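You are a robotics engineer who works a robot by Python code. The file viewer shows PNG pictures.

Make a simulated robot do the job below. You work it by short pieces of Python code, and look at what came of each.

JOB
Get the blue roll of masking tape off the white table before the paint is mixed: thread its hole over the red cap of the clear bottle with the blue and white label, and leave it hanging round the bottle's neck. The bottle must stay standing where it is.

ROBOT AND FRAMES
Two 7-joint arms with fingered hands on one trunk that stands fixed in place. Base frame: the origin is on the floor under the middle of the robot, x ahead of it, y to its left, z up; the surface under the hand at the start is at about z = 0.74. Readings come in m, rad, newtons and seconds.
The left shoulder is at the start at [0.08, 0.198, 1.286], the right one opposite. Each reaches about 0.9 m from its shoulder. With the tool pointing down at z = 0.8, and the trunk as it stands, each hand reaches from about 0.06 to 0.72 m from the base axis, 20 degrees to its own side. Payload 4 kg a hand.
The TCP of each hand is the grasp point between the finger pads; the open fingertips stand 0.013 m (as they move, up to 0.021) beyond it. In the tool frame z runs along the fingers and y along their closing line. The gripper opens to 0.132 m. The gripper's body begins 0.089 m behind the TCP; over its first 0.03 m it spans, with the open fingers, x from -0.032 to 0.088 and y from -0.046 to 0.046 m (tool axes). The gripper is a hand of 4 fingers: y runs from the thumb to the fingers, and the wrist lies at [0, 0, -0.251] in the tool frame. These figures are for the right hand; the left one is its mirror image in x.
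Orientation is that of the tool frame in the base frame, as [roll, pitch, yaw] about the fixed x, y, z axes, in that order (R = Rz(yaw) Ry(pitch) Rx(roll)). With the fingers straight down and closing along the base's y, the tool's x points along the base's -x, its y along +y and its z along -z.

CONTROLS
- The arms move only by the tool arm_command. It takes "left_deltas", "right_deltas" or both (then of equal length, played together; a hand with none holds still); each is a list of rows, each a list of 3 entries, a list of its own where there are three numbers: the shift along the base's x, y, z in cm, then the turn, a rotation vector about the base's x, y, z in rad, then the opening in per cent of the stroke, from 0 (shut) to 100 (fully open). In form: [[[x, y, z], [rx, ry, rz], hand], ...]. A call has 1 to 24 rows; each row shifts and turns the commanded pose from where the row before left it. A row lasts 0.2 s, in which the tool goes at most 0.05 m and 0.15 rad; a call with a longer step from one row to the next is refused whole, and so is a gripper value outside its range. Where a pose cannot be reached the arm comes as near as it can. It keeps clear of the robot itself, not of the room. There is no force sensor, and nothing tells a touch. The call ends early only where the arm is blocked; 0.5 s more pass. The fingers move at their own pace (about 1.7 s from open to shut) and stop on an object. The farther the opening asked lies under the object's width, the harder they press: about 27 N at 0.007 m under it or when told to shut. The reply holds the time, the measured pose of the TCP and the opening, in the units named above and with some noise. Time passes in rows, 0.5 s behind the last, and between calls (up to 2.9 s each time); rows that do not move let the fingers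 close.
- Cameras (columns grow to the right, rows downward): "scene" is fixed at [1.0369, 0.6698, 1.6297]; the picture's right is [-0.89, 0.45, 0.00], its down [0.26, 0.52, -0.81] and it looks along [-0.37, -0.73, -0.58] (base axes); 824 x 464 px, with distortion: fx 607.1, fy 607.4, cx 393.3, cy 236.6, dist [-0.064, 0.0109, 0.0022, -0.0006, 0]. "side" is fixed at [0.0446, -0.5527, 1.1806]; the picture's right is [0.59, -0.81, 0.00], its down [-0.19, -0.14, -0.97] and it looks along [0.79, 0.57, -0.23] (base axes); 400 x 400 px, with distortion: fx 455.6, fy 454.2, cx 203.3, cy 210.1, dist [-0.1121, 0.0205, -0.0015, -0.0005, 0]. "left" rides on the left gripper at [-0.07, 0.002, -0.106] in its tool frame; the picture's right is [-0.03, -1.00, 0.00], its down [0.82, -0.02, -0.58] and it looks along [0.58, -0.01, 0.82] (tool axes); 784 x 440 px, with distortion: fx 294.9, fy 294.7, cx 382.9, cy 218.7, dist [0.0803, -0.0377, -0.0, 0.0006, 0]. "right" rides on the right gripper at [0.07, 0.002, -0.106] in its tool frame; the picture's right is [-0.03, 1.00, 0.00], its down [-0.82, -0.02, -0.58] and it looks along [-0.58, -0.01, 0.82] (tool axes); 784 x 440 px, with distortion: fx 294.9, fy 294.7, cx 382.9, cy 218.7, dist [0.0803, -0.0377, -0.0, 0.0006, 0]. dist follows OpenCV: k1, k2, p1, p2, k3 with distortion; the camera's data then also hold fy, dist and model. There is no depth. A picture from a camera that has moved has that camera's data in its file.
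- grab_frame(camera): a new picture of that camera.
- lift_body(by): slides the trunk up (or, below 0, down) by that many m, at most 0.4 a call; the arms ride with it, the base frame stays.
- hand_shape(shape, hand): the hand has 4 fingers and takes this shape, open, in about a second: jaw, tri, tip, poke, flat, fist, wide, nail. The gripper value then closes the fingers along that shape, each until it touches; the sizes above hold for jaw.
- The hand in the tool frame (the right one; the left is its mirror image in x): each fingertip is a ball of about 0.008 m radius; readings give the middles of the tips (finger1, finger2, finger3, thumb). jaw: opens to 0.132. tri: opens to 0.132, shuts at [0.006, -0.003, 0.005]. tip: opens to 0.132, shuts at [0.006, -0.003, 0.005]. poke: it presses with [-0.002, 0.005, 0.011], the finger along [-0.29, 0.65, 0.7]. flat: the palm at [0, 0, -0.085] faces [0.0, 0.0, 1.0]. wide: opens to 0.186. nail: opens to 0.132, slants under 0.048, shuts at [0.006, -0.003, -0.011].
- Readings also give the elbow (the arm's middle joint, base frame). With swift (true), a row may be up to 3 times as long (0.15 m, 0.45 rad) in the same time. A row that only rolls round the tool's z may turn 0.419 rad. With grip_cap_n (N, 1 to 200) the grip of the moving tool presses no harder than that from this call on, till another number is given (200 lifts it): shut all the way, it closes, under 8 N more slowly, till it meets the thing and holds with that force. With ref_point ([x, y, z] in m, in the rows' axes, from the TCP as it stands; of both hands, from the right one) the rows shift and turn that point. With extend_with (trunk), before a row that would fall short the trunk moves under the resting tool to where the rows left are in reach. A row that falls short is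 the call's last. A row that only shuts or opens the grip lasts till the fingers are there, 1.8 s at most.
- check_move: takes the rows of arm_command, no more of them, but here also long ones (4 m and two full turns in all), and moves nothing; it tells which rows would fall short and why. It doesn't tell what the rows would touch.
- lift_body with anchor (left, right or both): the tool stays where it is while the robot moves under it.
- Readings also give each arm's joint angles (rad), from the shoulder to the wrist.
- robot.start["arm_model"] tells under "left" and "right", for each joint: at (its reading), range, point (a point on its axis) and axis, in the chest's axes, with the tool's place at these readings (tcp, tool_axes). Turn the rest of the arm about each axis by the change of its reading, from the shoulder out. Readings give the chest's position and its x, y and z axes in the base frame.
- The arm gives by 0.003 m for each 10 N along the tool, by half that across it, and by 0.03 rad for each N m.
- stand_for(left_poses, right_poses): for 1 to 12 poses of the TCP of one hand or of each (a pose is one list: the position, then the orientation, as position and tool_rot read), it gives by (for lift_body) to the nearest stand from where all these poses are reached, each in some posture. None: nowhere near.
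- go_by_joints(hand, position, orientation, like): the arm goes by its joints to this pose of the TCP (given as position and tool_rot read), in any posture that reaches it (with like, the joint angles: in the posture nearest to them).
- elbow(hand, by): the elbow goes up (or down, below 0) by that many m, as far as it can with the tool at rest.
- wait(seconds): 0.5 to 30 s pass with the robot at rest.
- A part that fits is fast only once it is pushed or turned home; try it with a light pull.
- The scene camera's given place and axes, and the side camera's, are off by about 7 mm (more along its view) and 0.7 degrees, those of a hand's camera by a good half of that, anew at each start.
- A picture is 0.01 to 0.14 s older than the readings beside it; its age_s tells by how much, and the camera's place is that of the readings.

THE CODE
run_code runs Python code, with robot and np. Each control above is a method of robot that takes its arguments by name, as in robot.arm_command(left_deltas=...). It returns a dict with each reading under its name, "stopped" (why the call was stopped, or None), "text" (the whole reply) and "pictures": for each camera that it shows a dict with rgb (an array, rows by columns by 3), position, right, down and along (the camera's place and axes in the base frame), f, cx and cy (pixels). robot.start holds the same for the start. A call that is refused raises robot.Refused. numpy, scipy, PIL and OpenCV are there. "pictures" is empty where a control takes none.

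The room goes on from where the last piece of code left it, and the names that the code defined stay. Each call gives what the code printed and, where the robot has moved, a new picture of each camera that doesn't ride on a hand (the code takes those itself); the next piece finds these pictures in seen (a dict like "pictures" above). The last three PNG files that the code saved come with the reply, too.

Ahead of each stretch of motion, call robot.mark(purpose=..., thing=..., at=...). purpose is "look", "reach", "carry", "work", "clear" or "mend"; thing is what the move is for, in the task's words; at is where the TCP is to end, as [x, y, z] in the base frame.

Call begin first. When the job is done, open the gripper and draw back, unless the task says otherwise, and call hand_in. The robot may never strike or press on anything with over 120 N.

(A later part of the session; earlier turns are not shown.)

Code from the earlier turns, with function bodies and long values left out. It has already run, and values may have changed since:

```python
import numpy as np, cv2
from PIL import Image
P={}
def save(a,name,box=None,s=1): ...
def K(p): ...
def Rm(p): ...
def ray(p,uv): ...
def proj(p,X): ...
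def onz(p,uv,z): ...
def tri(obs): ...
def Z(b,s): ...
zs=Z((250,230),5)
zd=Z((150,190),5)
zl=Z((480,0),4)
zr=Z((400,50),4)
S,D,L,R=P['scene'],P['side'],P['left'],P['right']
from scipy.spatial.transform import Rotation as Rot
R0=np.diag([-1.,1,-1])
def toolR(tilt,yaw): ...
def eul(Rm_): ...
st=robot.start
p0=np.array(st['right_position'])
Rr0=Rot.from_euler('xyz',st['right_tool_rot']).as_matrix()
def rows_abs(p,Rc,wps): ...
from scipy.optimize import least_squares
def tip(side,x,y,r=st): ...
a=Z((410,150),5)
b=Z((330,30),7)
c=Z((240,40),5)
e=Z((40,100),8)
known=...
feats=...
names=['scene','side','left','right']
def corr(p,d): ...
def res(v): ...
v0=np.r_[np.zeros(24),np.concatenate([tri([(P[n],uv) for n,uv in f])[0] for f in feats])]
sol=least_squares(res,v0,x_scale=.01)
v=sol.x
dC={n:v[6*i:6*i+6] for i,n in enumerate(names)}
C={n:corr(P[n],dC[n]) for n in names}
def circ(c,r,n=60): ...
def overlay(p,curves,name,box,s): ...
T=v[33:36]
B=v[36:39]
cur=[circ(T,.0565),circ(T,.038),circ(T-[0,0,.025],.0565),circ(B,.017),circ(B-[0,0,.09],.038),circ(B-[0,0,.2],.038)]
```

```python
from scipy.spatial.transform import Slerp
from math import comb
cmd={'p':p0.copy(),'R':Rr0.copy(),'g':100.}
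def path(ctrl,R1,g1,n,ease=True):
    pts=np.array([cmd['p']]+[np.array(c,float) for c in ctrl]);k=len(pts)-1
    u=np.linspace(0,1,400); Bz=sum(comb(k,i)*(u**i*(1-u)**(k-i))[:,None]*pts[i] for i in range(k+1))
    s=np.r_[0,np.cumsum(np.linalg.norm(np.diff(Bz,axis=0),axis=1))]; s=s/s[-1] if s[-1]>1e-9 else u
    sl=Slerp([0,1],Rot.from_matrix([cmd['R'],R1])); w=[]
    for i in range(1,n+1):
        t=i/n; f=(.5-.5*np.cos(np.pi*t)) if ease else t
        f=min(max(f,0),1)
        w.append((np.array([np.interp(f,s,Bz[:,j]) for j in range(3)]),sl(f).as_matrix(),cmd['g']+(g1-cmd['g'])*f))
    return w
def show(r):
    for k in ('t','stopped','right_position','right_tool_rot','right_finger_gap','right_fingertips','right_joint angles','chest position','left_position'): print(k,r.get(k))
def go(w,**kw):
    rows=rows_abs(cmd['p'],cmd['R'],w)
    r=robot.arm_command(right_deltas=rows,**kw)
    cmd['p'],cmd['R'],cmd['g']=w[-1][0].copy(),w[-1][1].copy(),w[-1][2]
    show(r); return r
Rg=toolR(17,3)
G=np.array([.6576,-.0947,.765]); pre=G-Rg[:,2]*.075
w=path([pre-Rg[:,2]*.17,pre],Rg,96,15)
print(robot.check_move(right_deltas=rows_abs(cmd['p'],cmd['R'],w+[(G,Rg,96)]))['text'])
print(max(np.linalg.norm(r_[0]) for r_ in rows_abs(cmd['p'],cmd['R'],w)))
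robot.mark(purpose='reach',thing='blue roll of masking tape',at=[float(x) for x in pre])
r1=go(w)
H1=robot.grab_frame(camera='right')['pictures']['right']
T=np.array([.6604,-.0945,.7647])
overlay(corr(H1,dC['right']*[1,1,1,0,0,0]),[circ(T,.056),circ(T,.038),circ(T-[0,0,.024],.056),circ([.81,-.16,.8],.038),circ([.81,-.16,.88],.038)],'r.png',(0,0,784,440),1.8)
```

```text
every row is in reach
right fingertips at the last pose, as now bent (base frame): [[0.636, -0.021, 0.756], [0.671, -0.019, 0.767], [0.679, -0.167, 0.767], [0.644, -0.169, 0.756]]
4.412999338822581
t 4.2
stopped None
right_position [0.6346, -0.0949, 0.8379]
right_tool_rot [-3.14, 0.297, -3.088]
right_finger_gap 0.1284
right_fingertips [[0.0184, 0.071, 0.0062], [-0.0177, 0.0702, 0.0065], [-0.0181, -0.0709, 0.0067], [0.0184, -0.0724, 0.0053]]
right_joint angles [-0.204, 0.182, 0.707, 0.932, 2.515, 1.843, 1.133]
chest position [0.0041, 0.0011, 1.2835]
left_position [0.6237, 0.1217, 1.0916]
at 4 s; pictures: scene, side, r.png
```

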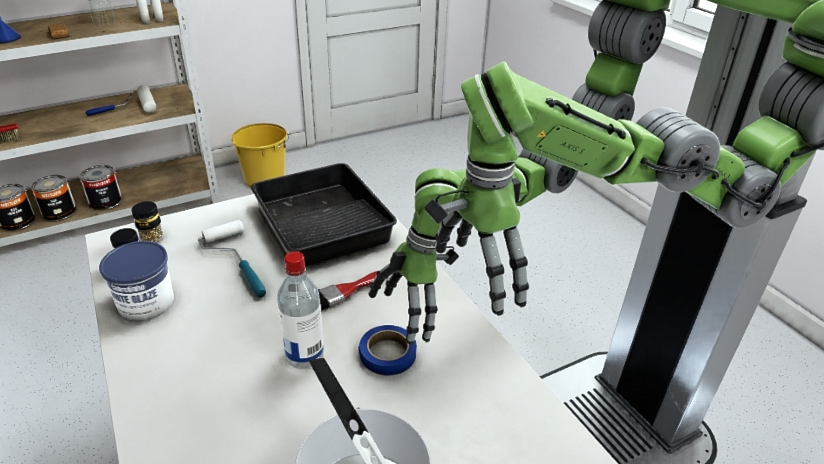

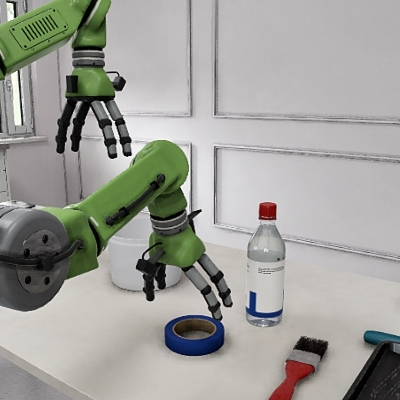

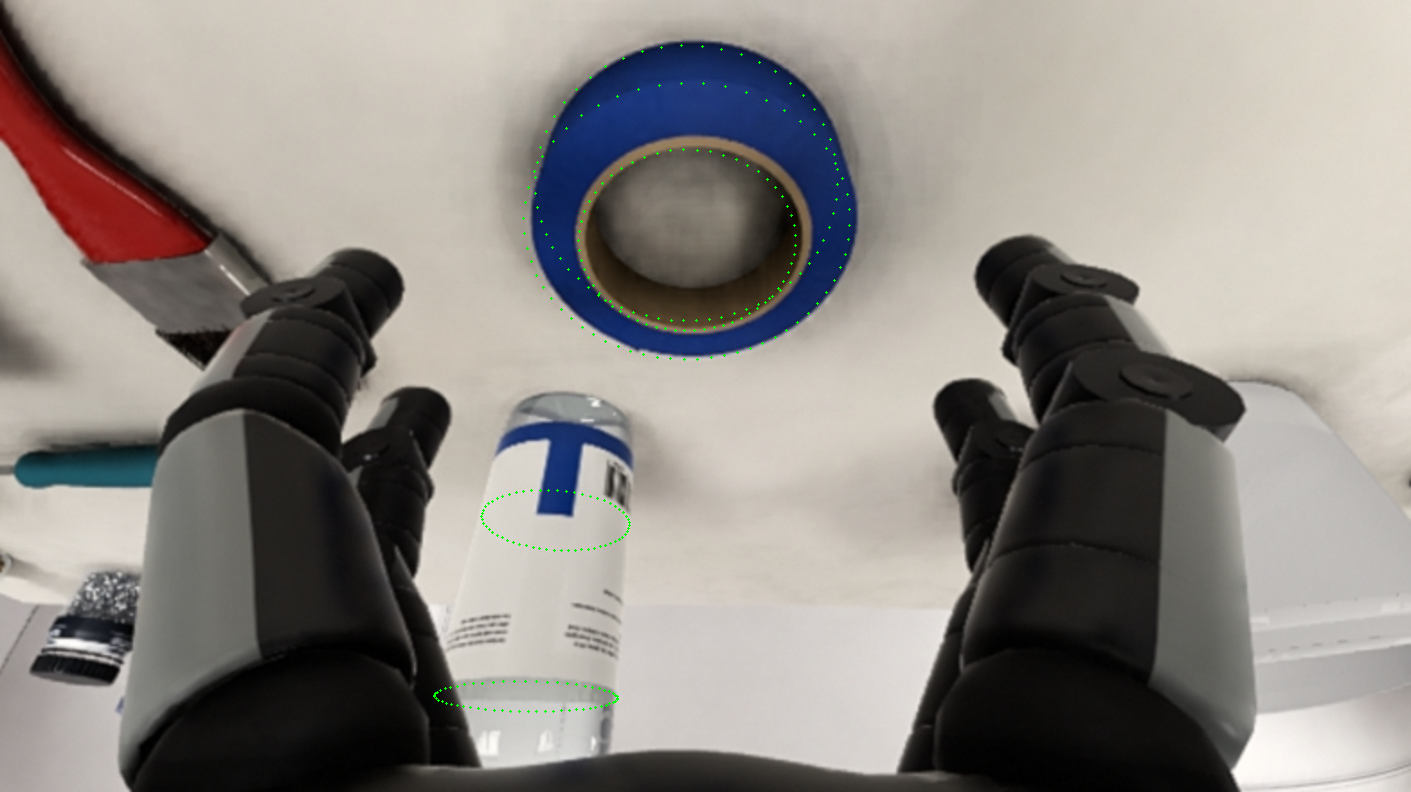

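```python
def corrh(p,d):
    q=dict(p); Rn=Rot.from_rotvec(d[3:6]).as_matrix()@Rm(p)
    q['right'],q['down'],q['along']=Rn; q['position']=p['position']+Rm(p).T@d[:3]; return q
from scipy.ndimage import map_coordinates
def blue(p):
    a=p['rgb'].astype(float); return (a[...,2]-a[...,0])
def lum(p): return p['rgb'].astype(float)[...,0]
def sil_pts(p,T,ro=.056,h=.024,n=60,skip=None):
    hull=cv2.convexHull(np.vstack([proj(p,circ(T,ro,200)),proj(p,circ(T-[0,0,h],ro,200))]).astype(np.float32))[:,0]
    c=hull.mean(0); out=[]; Lm=lum(p)
    for u in hull[::max(1,len(hull)//n)]:
        d=(u-c)/np.linalg.norm(u-c); s=np.arange(-7,7.01,.25) if p is H1 else np.arange(-3.5,3.51,.25)
        q=u+s[:,None]*d
        if q.min()<1 or (skip and skip(u)): continue
        pr=map_coordinates(Lm,[q[:,1],q[:,0]],order=1); g=np.gradient(pr); i=np.argmax(g)
        if 2<i<len(s)-3 and pr[-1]-pr[0]>50:
            sl=slice(i-3,i+4); ww=np.clip(g[sl],0,None); out.append((q[sl]*ww[:,None]).sum(0)/ww.sum())
    return np.array(out)
def sil_res(p,pts,T,ro,h):
    hull=cv2.convexHull(np.vstack([proj(p,circ(T,ro,120)),proj(p,circ(T-[0,0,h],ro,120))]).astype(np.float32))[:,0].astype(float)
    A=hull;Bb=np.roll(hull,-1,0);E=Bb-A;nn=np.c_[E[:,1],-E[:,0]];ln=np.linalg.norm(nn,axis=1);ok=ln>.05;nn=nn[ok]/ln[ok,None];A=A[ok]
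    nn*=np.sign(((A-hull.mean(0))*nn).sum(1))[:,None]
    return ((pts[:,None]-A[None])*nn[None]).sum(2).max(1)
Ph=dict(P);Ph['h1']=H1
sp={}
for n in ['scene','side','left']:
    q=C[n]; sp[n]=sil_pts(q,T)
sp['h1']=sil_pts(H1,T+[0,.002,0])
print({k:len(x) for k,x in sp.items()})
save(H1['rgb'],'r.png',(150,110,330,270),6)
save(H1['rgb'],'r2.png',(490,110,670,270),6)
SS=seen
a1=np.array(Image.fromarray(seen['side']['rgb']).crop((135,260,295,360)).resize((960,600),Image.BICUBIC))
a2=np.array(Image.fromarray(seen['scene']['rgb']).crop((290,260,450,380)).resize((960,720),Image.BICUBIC))
Image.fromarray(np.vstack([a1,a2])).save('s.png')
Rt=Rot.from_euler('xyz',r1['right_tool_rot']).as_matrix()
tips1=np.array(r1['right_position'])+np.array(r1['right_fingertips'])@Rt.T
print(tips1)
print((proj(C['side'],tips1)-[135,260]+.5)*6-.5); print((proj(C['scene'],tips1)-[290,260]+.5)*6-.5+[0,600])
print((proj(H1,tips1)-[150,110]+.5)*6-.5,(proj(H1,tips1)-[490,110]+.5)*6-.5)
```

```text
{'scene': 67, 'side': 67, 'left': 47, 'h1': 56}
[[ 0.6151 -0.0249  0.8265]
 [ 0.6497 -0.0238  0.8368]
 [ 0.6576 -0.1647  0.8369]
 [ 0.6224 -0.1681  0.8276]]
[[ 91.4905 225.4956]
 [161.0432 157.9993]
 [548.945  261.3947]
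 [490.8774 338.8556]]
[[ 819.828  1066.4413]
 [ 722.781  1080.7192]
 [ 501.0972  812.2752]
 [ 592.371   796.761 ]]
[[2454.0997  259.9525]
 [2291.1602  691.4584]
 [ 518.4799  732.6397]
 [ 312.9601  318.6797]] [[  414.0997   259.9525]
 [  251.1602   691.4584]
 [-1521.5201   732.6397]
 [-1727.0399   318.6797]]
at 4 s; pictures: r.png, r2.png, s.png
```

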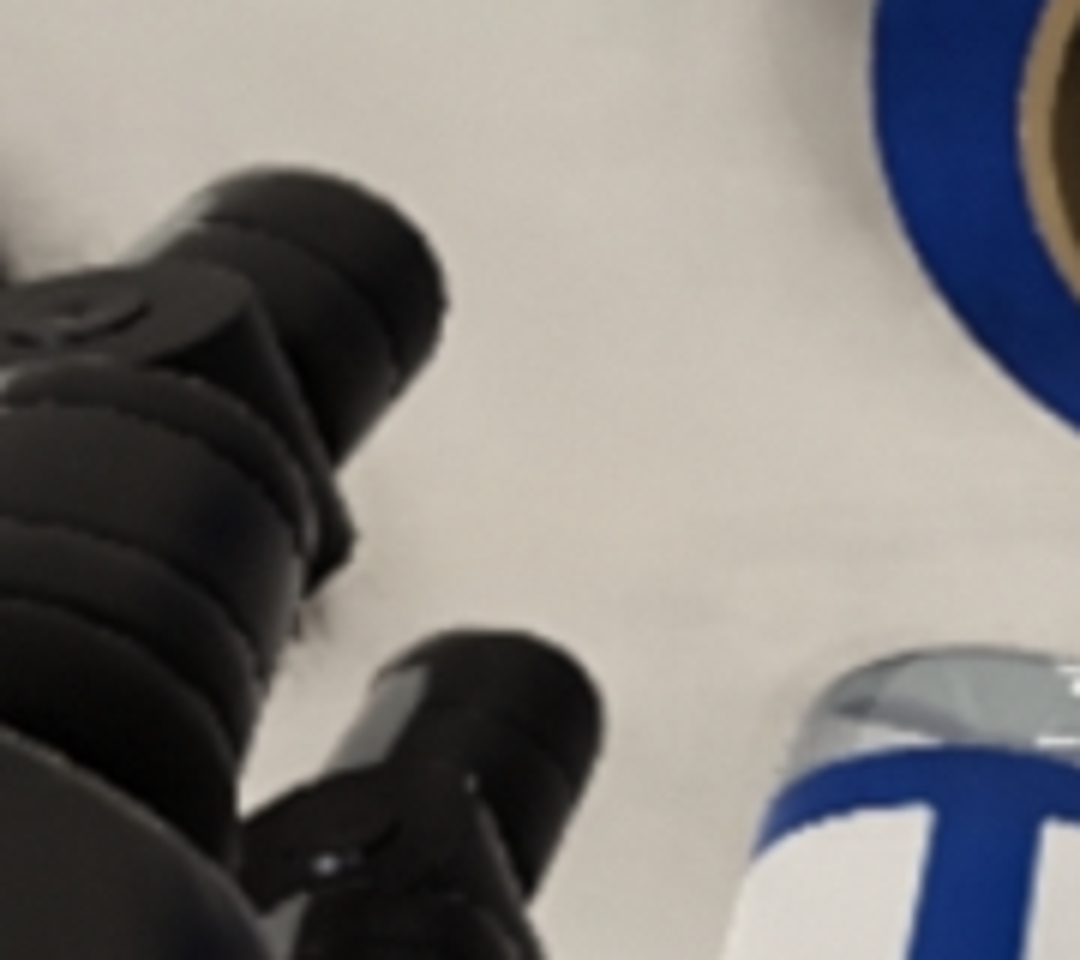

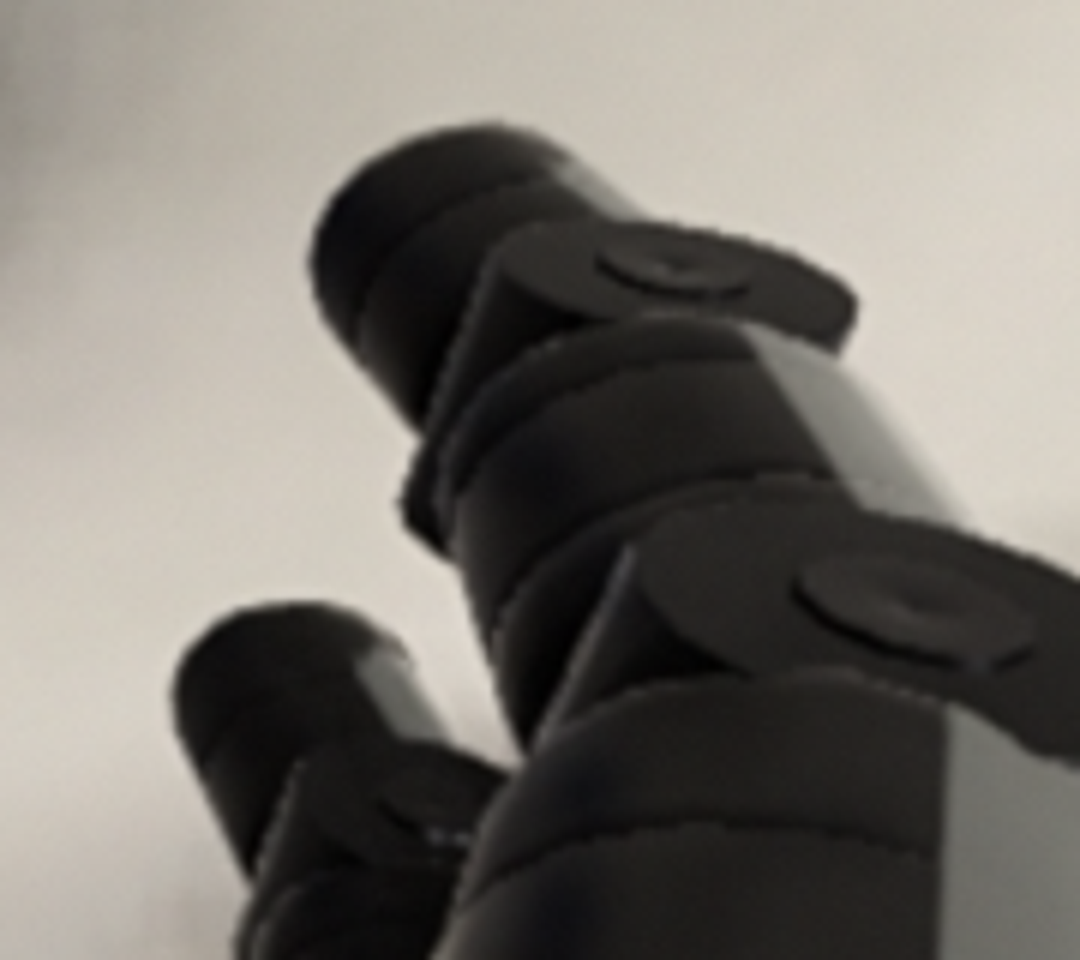

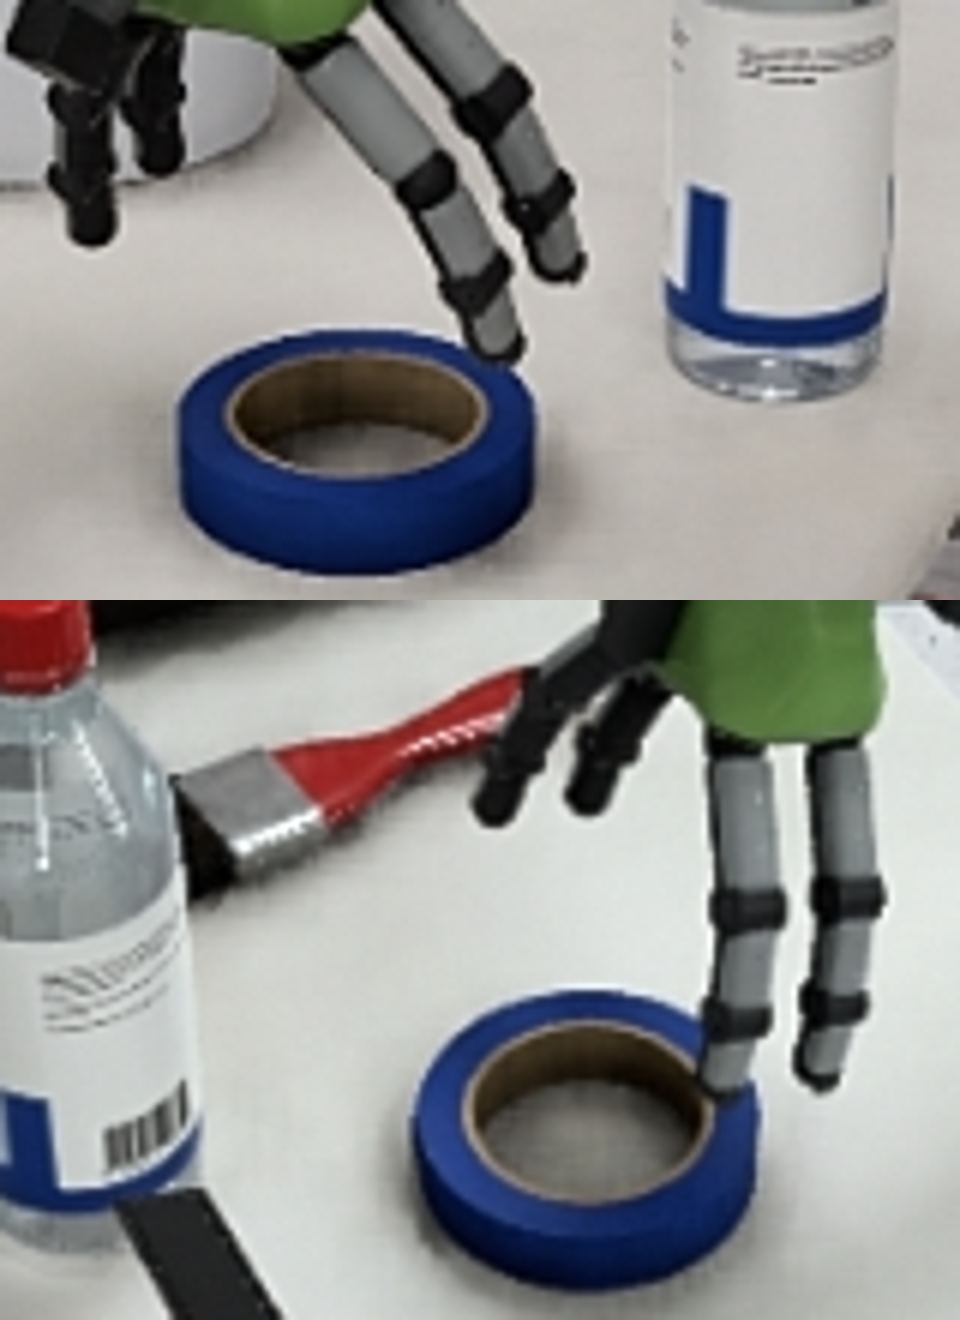

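```python
f1=Z((135,260),6);f2=Z((290,260),6);f3=Z((150,110),6);f4=Z((490,110),6)
known2=known+[('side',tips1[i],f1(*q)) for i,q in enumerate([(92,222),(160,152),(555,256),(494,337)])]+[('scene',tips1[i],f2(q[0],q[1]-600)) for i,q in enumerate([(818,1066),(722,1080),(496,802),(588,792)])]
knownh=[(tips1[0],f4(440,255)),(tips1[1],f4(277,700)),(tips1[2],f3(492,730)),(tips1[3],f3(310,300))]
def hcam(p,d):  # same mount error, expressed in the camera frame
    return corr(p,d)
def res2(v):
    C={n:corr(P[n],v[6*i:6*i+6]) for i,n in enumerate(names)}; C['h1']=corr(H1,v[18:24]); o=[]
    for n,X,uv in known2: o+=list((proj(C[n],X)[0]-uv)/.8)
    for X,uv in knownh: o+=list((proj(C['h1'],X)[0]-uv)/2.)
    for j,f in enumerate(feats):
        for n,uv in f: o+=list((proj(C[n],v[24+3*j:27+3*j])[0]-uv)/.9)
    for n in sp: o+=list(sil_res(C[n],sp[n],v[33:36],v[42],v[43])/1.5)
    for i in range(4):
        k=1 if i<2 else .55
        o+=list(v[6*i:6*i+3]/(.005*k))+list(v[6*i+3:6*i+6]/(.009*k))
    return np.array(o)
sol=least_squares(res2,np.r_[v[:42],.056,.024],x_scale=.01,diff_step=None,loss='soft_l1',jac=lambda x:np.array([(res2(x+2e-4*e_)-res2(x-2e-4*e_))/4e-4 for e_ in np.eye(len(x))]).T,max_nfev=15); v2=sol.x
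print(v2[:24].reshape(4,6));print(v2[24:42].reshape(-1,3),v2[42:]); print(np.sqrt(np.diag(np.linalg.inv(sol.jac.T@sol.jac)))[33:])
dC={n:v2[6*i:6*i+6] for i,n in enumerate(names)}
C={n:corr(P[n],dC[n]) for n in names}
T=v2[33:36];B=v2[36:39]
overlay(corr(H1,dC['right']),[circ(T,v2[42]),circ(T,.038),circ(T-[0,0,v2[43]],v2[42]),circ([B[0],B[1],.77],.039),circ([B[0],B[1],.8],.039),circ([B[0],B[1],.86],.039)],'r.png',(220,0,520,440),3)
```

```text
[[-0.0036 -0.0041  0.0042  0.004  -0.0073  0.0083]
 [-0.0026 -0.0047 -0.0056  0.0115 -0.0122 -0.0037]
 [-0.0039  0.0028 -0.0001  0.0016  0.0001 -0.0021]
 [-0.0009  0.0001  0.0019  0.0016 -0.0014  0.0044]]
[[ 0.563  -0.3142  0.754 ]
 [ 0.676  -0.2745  0.75  ]
 [ 0.6813 -0.3226  0.7508]
 [ 0.6593 -0.0928  0.763 ]
 [ 0.8095 -0.16    0.9851]
 [ 0.8117 -0.1595  0.7341]] [0.0562 0.0243]
[0.0007 0.0005 0.0009 0.0018 0.0019 0.0015 0.0019 0.0019 0.0019 0.0003 0.001 ]
at 4 s; pictures: r.png
```

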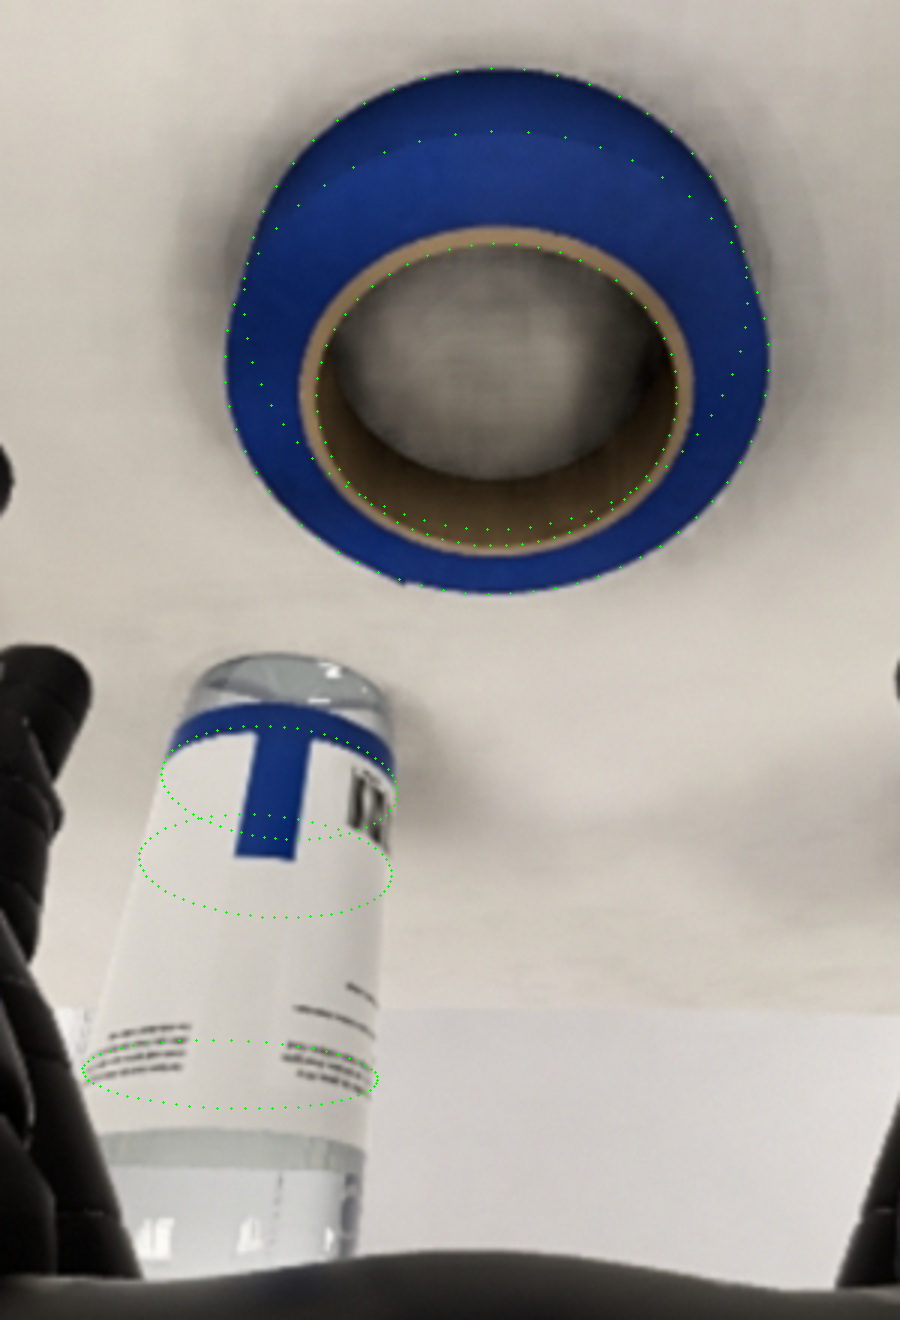

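```python
G=np.array([.657,-.0935,.7627])
robot.mark(purpose='reach',thing='blue roll of masking tape',at=[float(x) for x in G])
w=path([G],Rg,96,6)
w+=[(G,Rg,96),(G,Rg,70)]
r2=go(w,grip_cap_n=18)
H2=robot.grab_frame(camera='right')['pictures']['right']
overlay(corr(H2,dC['right']),[circ(T,v2[42]),circ(T,.038)],'r.png',(0,0,784,440),1.6)
def tipsw(r):
    Rt=Rot.from_euler('xyz',r['right_tool_rot']).as_matrix()
    return np.array(r['right_position'])+np.array(r['right_fingertips'])@Rt.T
print(tipsw(r2))
save(robot.grab_frame(camera='side')['pictures']['side']['rgb'],'sd.png',(135,260,295,380),6)
```

```text
t 7.2
stopped None
right_position [0.6592, -0.0899, 0.7767]
right_tool_rot [3.087, 0.301, -3.106]
right_finger_gap 0.087
right_fingertips [[0.018, 0.0644, 0.0028], [-0.0181, 0.0516, 0.0053], [-0.0183, -0.0521, 0.0048], [0.0181, -0.0538, 0.0044]]
right_joint angles [-0.178, 0.351, 0.478, 0.792, 2.693, 1.566, 1.239]
chest position [0.001, 0.0004, 1.283]
left_position [0.6219, 0.1217, 1.092]
[[ 0.6395 -0.0261  0.772 ]
 [ 0.6754 -0.0375  0.7797]
 [ 0.6808 -0.1409  0.7748]
 [ 0.646  -0.1439  0.7643]]
at 7 s; pictures: scene, side, r.png, sd.png
```

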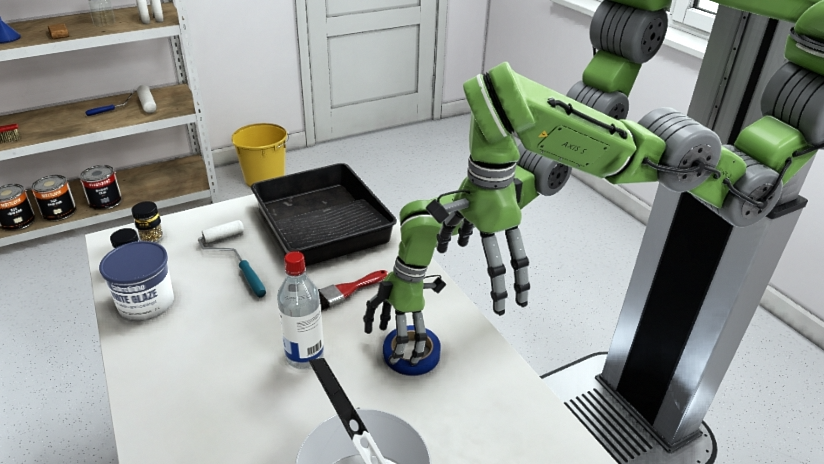

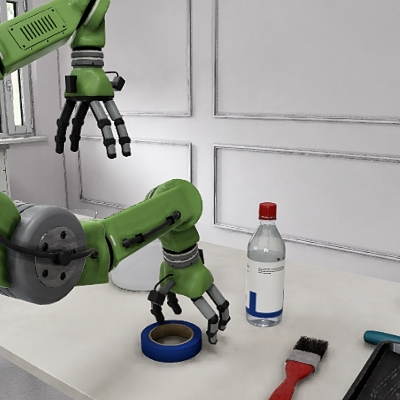

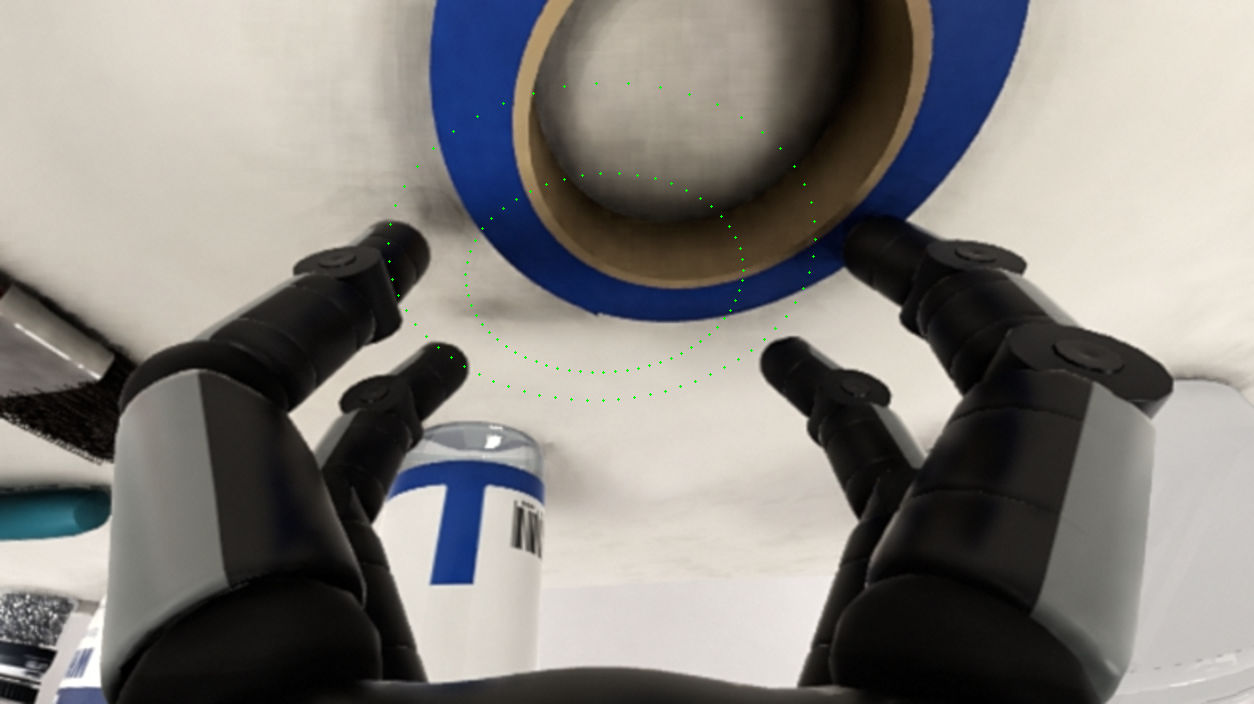

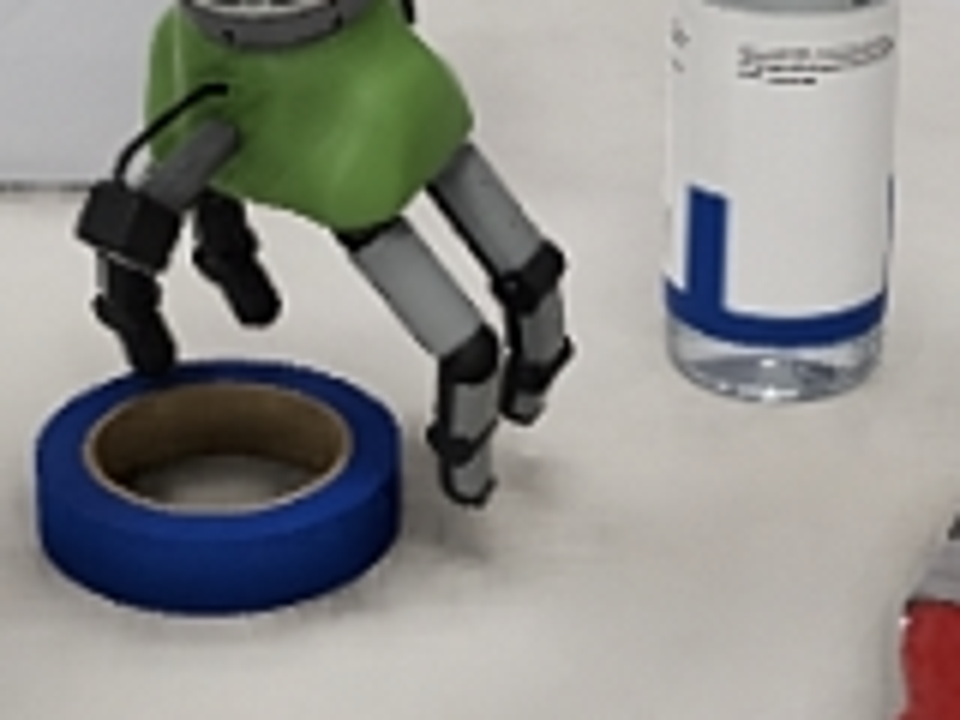

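```python
print(r2['text']); print(r1['text'])
print(np.round(np.array([r_[0]+r_[1]+[r_[2]] for r_ in rows_abs(pre,Rg,w)]),3))
Sx={n:corr(robot.grab_frame(camera=n)['pictures'][n],dC[n]) for n in ('scene','side','left','right')}
def fit_tape(cams,T0,skips={}):
    T_=np.array(T0,float)
    for it in range(3):
        s_={n:sil_pts(p,T_,skip=skips.get(n)) for n,p in cams.items()}
        f=lambda x:np.concatenate([sil_res(cams[n],s_[n],np.r_[x,T_[2]],.0562,.0243) for n in cams if len(s_[n])])
        so=least_squares(f,T_[:2],loss='cauchy',f_scale=.5,jac=lambda x:np.array([(f(x+2e-4*e_)-f(x-2e-4*e_))/4e-4 for e_ in np.eye(2)]).T,x_scale=.01)
        T_[:2]=so.x
    return T_,{n:len(x) for n,x in s_.items()},np.median(np.abs(so.fun))
T0=onz(Sx['side'],f1(219,448),.763); print(T0)
T2,nn,er=fit_tape({n:Sx[n] for n in ('scene','side','left')},T0); print(T2,nn,er)
cur=[circ(T2,.0562),circ(T2,.038),circ(T2-[0,0,.0243],.0562)]
overlay(Sx['scene'],cur,'s.png',(340,270,470,390),7)
overlay(Sx['left'],cur,'l.png',(430,0,730,200),4)
overlay(Sx['right'],cur,'r.png',(0,0,784,440),1.5)
```

```text
t: 7.2
left_position: [0.6219, 0.1217, 1.092]
left_tool_rot: [-3.141, -0.001, -3.14]
left_finger_gap: 0.1318
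left_shape: jaw
left_fingertips: [[-0.0171, 0.0738, 0.0052], [0.0175, 0.0736, 0.0048], [0.0174, -0.0737, 0.005], [-0.018, -0.0735, 0.0055]]
left_joint angles: [-0.14, 0.709, 1.175, 0.154, 1.932, 2.768, -2.641]
left_elbow: [0.3344, 0.1631, 1.2413]
right_position: [0.6592, -0.0899, 0.7767]
right_tool_rot: [3.087, 0.301, -3.106]
right_finger_gap: 0.087
right_shape: jaw
right_fingertips: [[0.018, 0.0644, 0.0028], [-0.0181, 0.0516, 0.0053], [-0.0183, -0.0521, 0.0048], [0.0181, -0.0538, 0.0044]]
right_joint angles: [-0.178, 0.351, 0.478, 0.792, 2.693, 1.566, 1.239]
right_elbow: [0.2813, -0.1617, 1.0361]
right joints allow a turn about the tool's z of: [1.745, -4.363]
trunk travel left (down, up): [-0.695, 0.145]
chest position: [0.001, 0.0004, 1.283]
chest axes: [[1.0, -0.0003, -0.0007], [0.0003, 1.0, -0.0001], [0.0007, 0.0001, 1.0]]
t: 4.2
left_position: [0.6237, 0.1217, 1.0916]
left_tool_rot: [-3.141, -0.001, -3.14]
left_finger_gap: 0.1318
left_shape: jaw
left_fingertips: [[-0.0171, 0.0738, 0.0052], [0.0175, 0.0736, 0.0048], [0.0174, -0.0737, 0.005], [-0.018, -0.0735, 0.0055]]
left_joint angles: [-0.14, 0.703, 1.187, 0.147, 1.927, 2.772, -2.644]
left_elbow: [0.3324, 0.1614, 1.2395]
right_position: [0.6346, -0.0949, 0.8379]
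right_tool_rot: [-3.14, 0.297, -3.088]
right_finger_gap: 0.1284
right_shape: jaw
right_fingertips: [[0.0184, 0.071, 0.0062], [-0.0177, 0.0702, 0.0065], [-0.0181, -0.0709, 0.0067], [0.0184, -0.0724, 0.0053]]
right_joint angles: [-0.204, 0.182, 0.707, 0.932, 2.515, 1.843, 1.133]
right_elbow: [0.2574, -0.1637, 1.0378]
right joints allow a turn about the tool's z of: [1.92, -4.189]
trunk travel left (down, up): [-0.695, 0.145]
chest position: [0.0041, 0.0011, 1.2835]
chest axes: [[1.0, 0.0, -0.0031], [0.0, 1.0, 0.0], [0.0031, 0.0, 1.0]]
[[ 0.143  0.016 -0.496  0.    -0.    -0.    96.   ]
 [ 0.39   0.043 -1.355  0.     0.     0.    96.   ]
 [ 0.532  0.059 -1.851 -0.     0.    -0.    96.   ]
 [ 0.532  0.059 -1.851 -0.     0.    -0.    96.   ]
 [ 0.39   0.043 -1.355  0.     0.     0.    96.   ]
 [ 0.143  0.016 -0.496 -0.     0.    -0.    96.   ]
 [ 0.     0.     0.     0.     0.     0.    96.   ]
 [ 0.     0.     0.     0.     0.     0.    70.   ]]
[ 0.6162 -0.0719  0.763 ]
[ 0.6169 -0.0707  0.763 ] {'scene': 58, 'side': 64, 'left': 48} 0.2264175351150509
at 7 s; pictures: s.png, l.png, r.png
```

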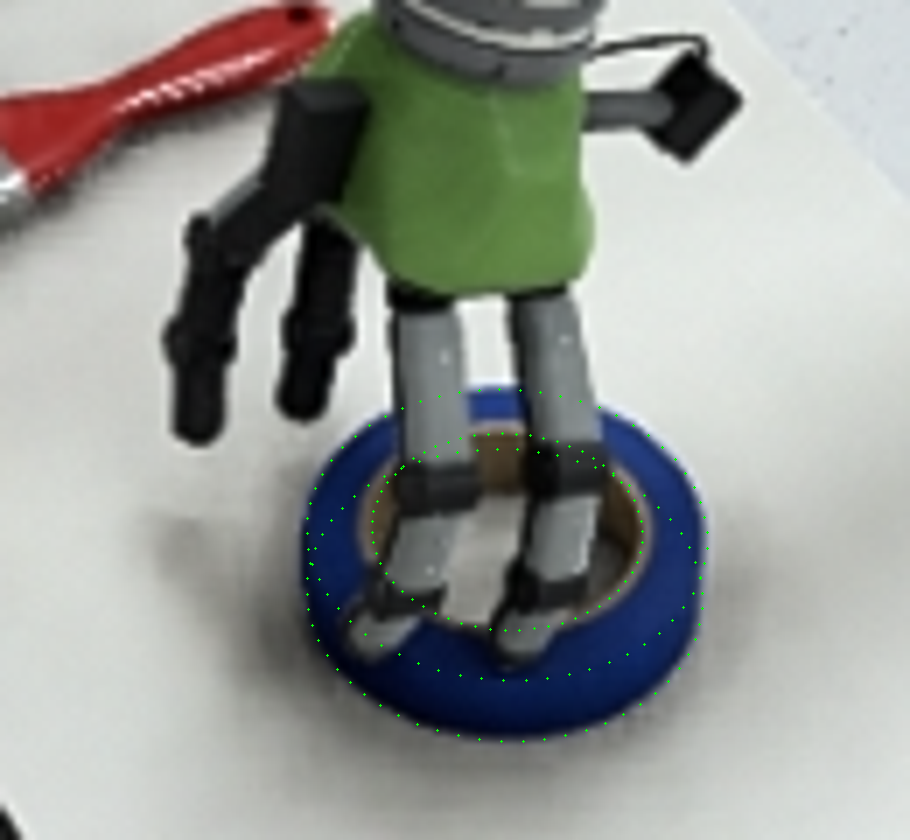

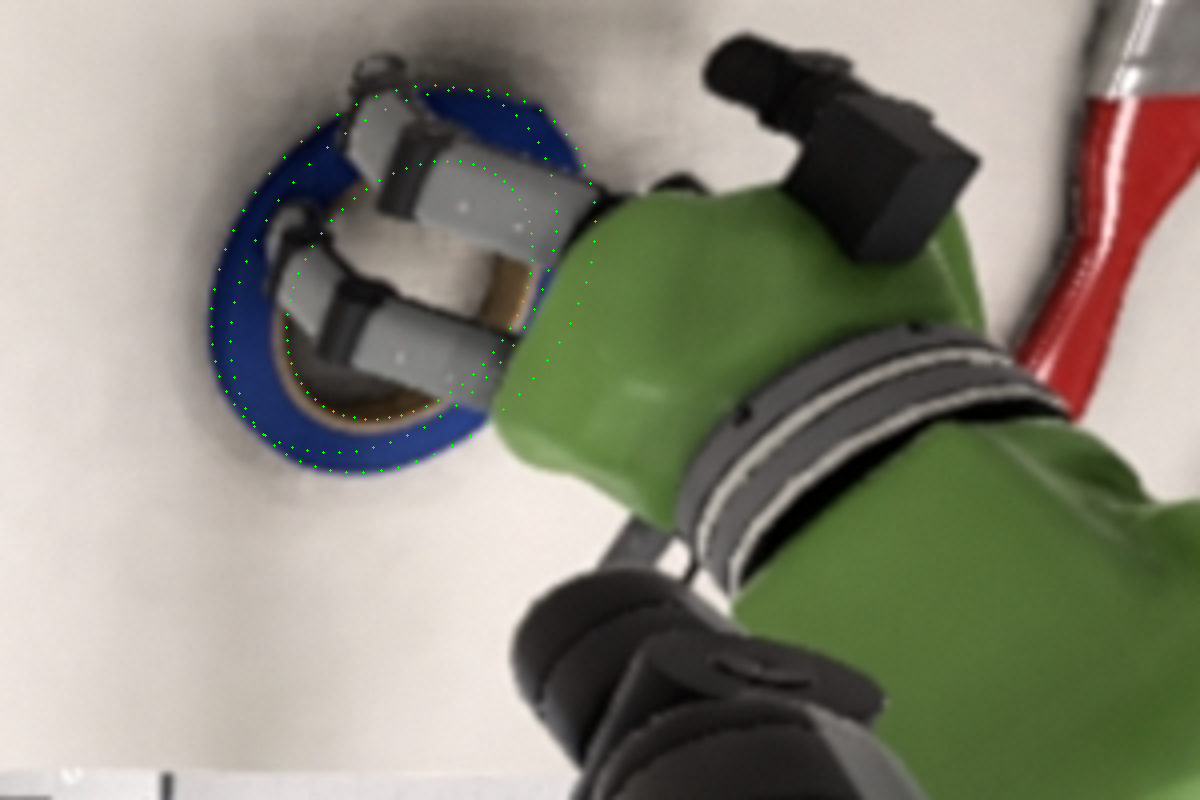

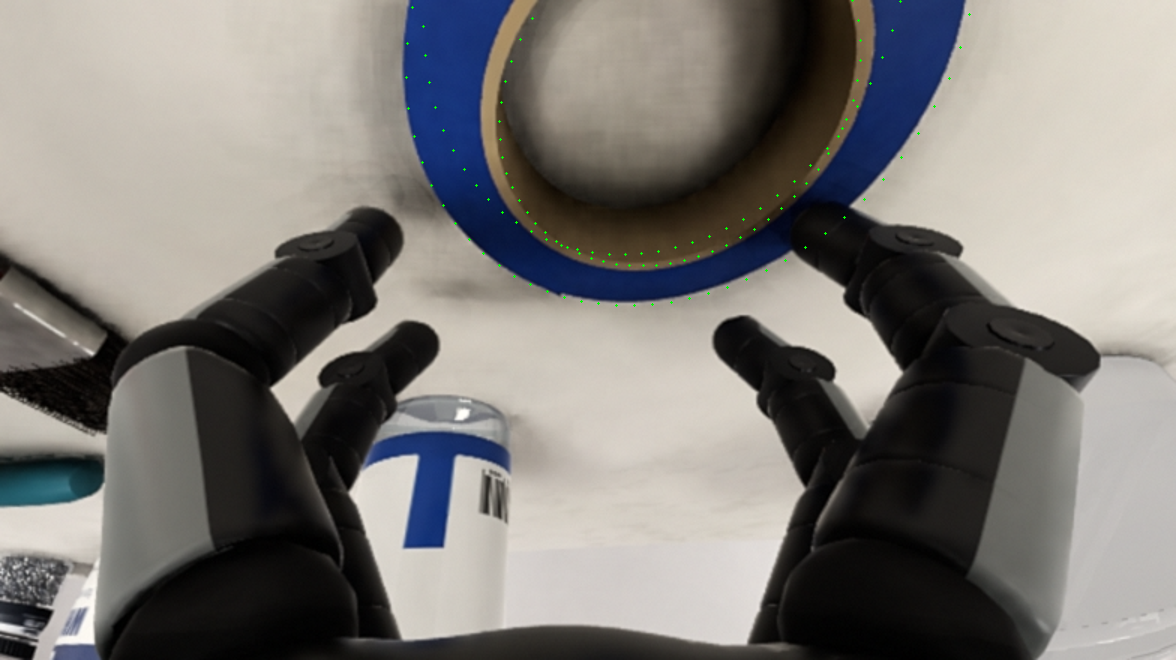

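```python
Rg=toolR(10,3)
T=T2.copy()
G=np.array([T[0]-.0012,T[1]-.0005,.7605])
pre=G+[0,0,.04]
robot.mark(purpose='mend',thing='blue roll of masking tape',at=[float(x) for x in pre])
c0=cmd['p'].copy();Rc0=cmd['R'].copy()
w=[(c0+[0,0,.010],Rc0,70),(c0+[0,0,.024],Rc0,70),(c0+[0,0,.038],Rc0,70)]
cmd['p']=w[-1][0]; cmd['g']=100.
w+=path([c0+[-.01,.005,.055],pre+[0,0,.015],pre],Rg,100,5)
cmd['p']=c0
r3=go(w)
print(cmd['p'],eul(cmd['R'])); print(tipsw(r3))
Sx={n:corr(robot.grab_frame(camera=n)['pictures'][n],dC[n]) for n in ('scene','side','left','right')}
T3,nn,er=fit_tape({n:Sx[n] for n in ('scene','side','left','right')},T); print(T3,nn,er)
cur=[circ(T3,.0562),circ(T3,.038),circ(T3-[0,0,.0243],.0562)]
overlay(Sx['right'],cur,'r.png',(0,0,784,440),1.5)
overlay(Sx['side'],cur,'sd.png',(110,260,270,380),6)
```

```text
t 9.3
stopped None
right_position [0.6146, -0.0715, 0.8037]
right_tool_rot [3.137, 0.176, -3.089]
right_finger_gap 0.1312
right_fingertips [[0.0181, 0.0743, 0.0056], [-0.0174, 0.0743, 0.0056], [-0.0186, -0.0748, 0.0055], [0.0179, -0.0738, 0.0058]]
right_joint angles [-0.25, 0.255, 0.623, 0.834, 2.52, 1.857, 1.176]
chest position [0.0053, -0.0005, 1.2878]
left_position [0.6241, 0.1212, 1.0935]
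[ 0.6157 -0.0712  0.8005] [ 3.1416  0.1745 -3.0892]
[[ 0.5938  0.0018  0.7954]
 [ 0.6287  0.0037  0.8016]
 [ 0.6378 -0.1452  0.8012]
 [ 0.602  -0.146   0.7945]]
[ 0.6157 -0.0733  0.763 ] {'scene': 20, 'side': 8, 'left': 14, 'right': 3} 0.9426287843802656
at 9 s; pictures: scene, side, r.png, sd.png
```

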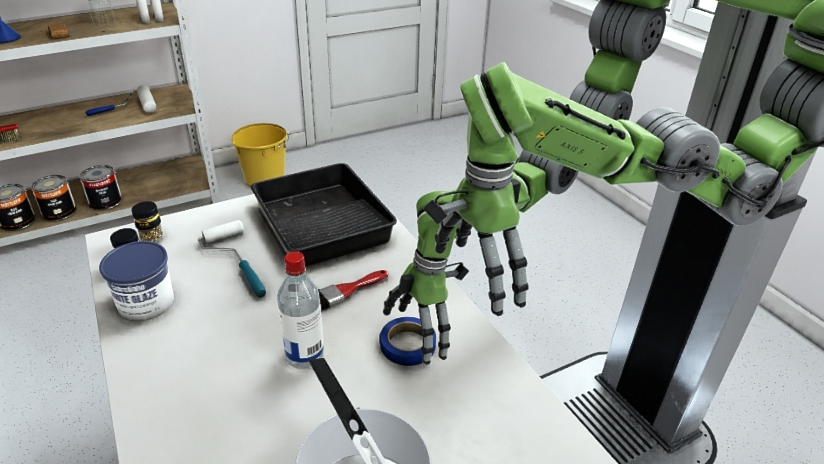

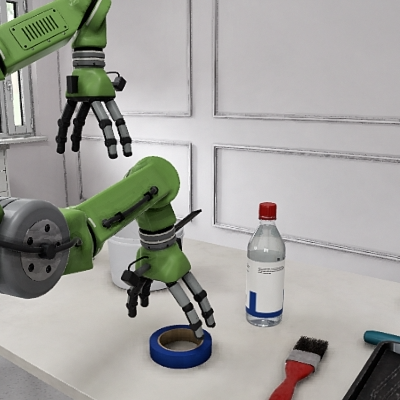

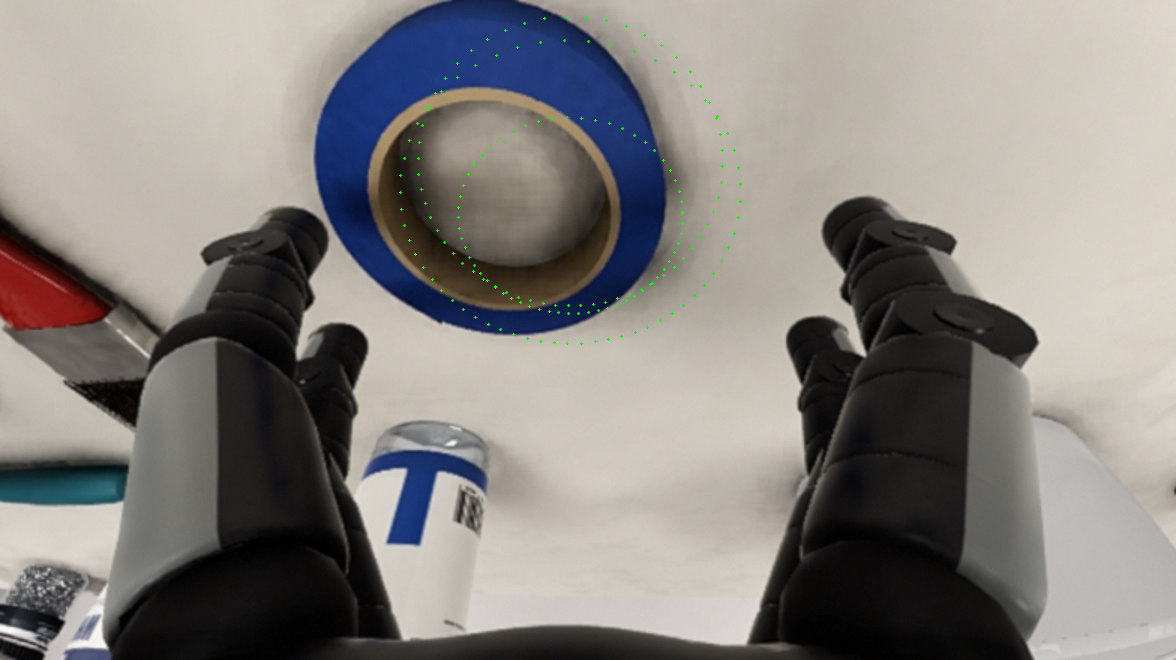

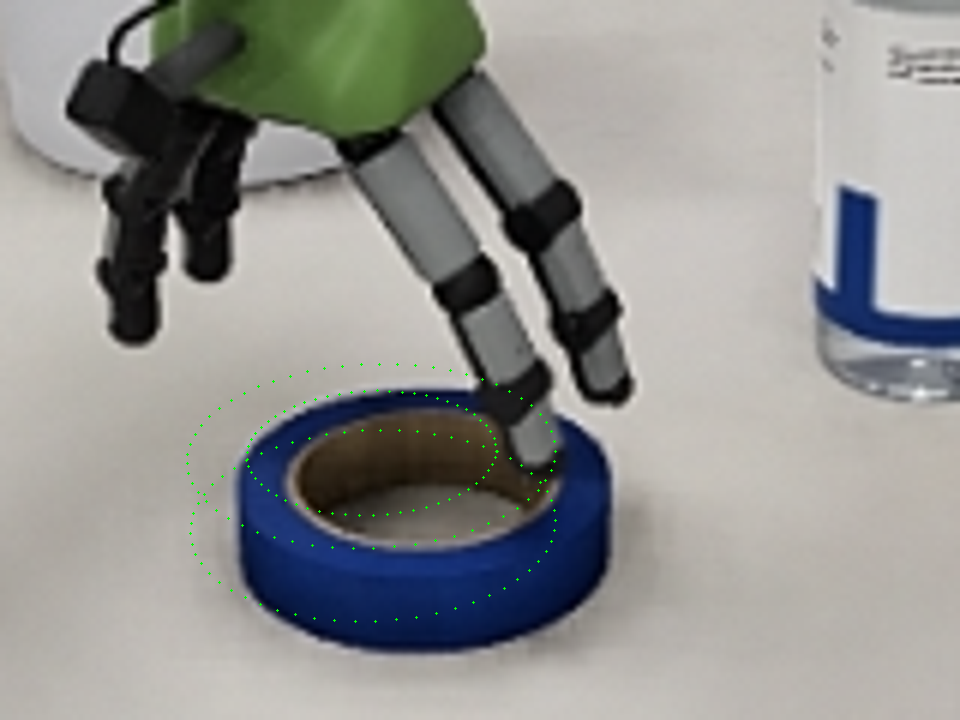

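```python
T0=onz(Sx['side'],Z((110,260),6)(425,478),.763); print(T0)
T3,nn,er=fit_tape({n:Sx[n] for n in ('scene','side','left','right')},T0); print(T3,nn,er)
for n in Sx: print(n,fit_tape({n:Sx[n]},T3))
cur=[circ(T3,.0562),circ(T3,.038),circ(T3-[0,0,.0243],.0562)]
overlay(Sx['right'],cur,'r.png',(0,0,784,440),1.5)
overlay(Sx['side'],cur,'sd.png',(110,260,270,380),6)
```

```text
[ 0.612 -0.097  0.763]
[ 0.6117 -0.0971  0.763 ] {'scene': 57, 'side': 63, 'left': 44, 'right': 61} 0.33838999992807817
scene (array([ 0.6124, -0.0972,  0.763 ]), {'scene': 57}, np.float64(0.11807258379847135))
side (array([ 0.6122, -0.0964,  0.763 ]), {'side': 64}, np.float64(0.12453569588607089))
left (array([ 0.611 , -0.0961,  0.763 ]), {'left': 43}, np.float64(0.14444163847285696))
right (array([ 0.6122, -0.0977,  0.763 ]), {'right': 61}, np.float64(0.9951181054539529))
at 9 s; pictures: r.png, sd.png
```

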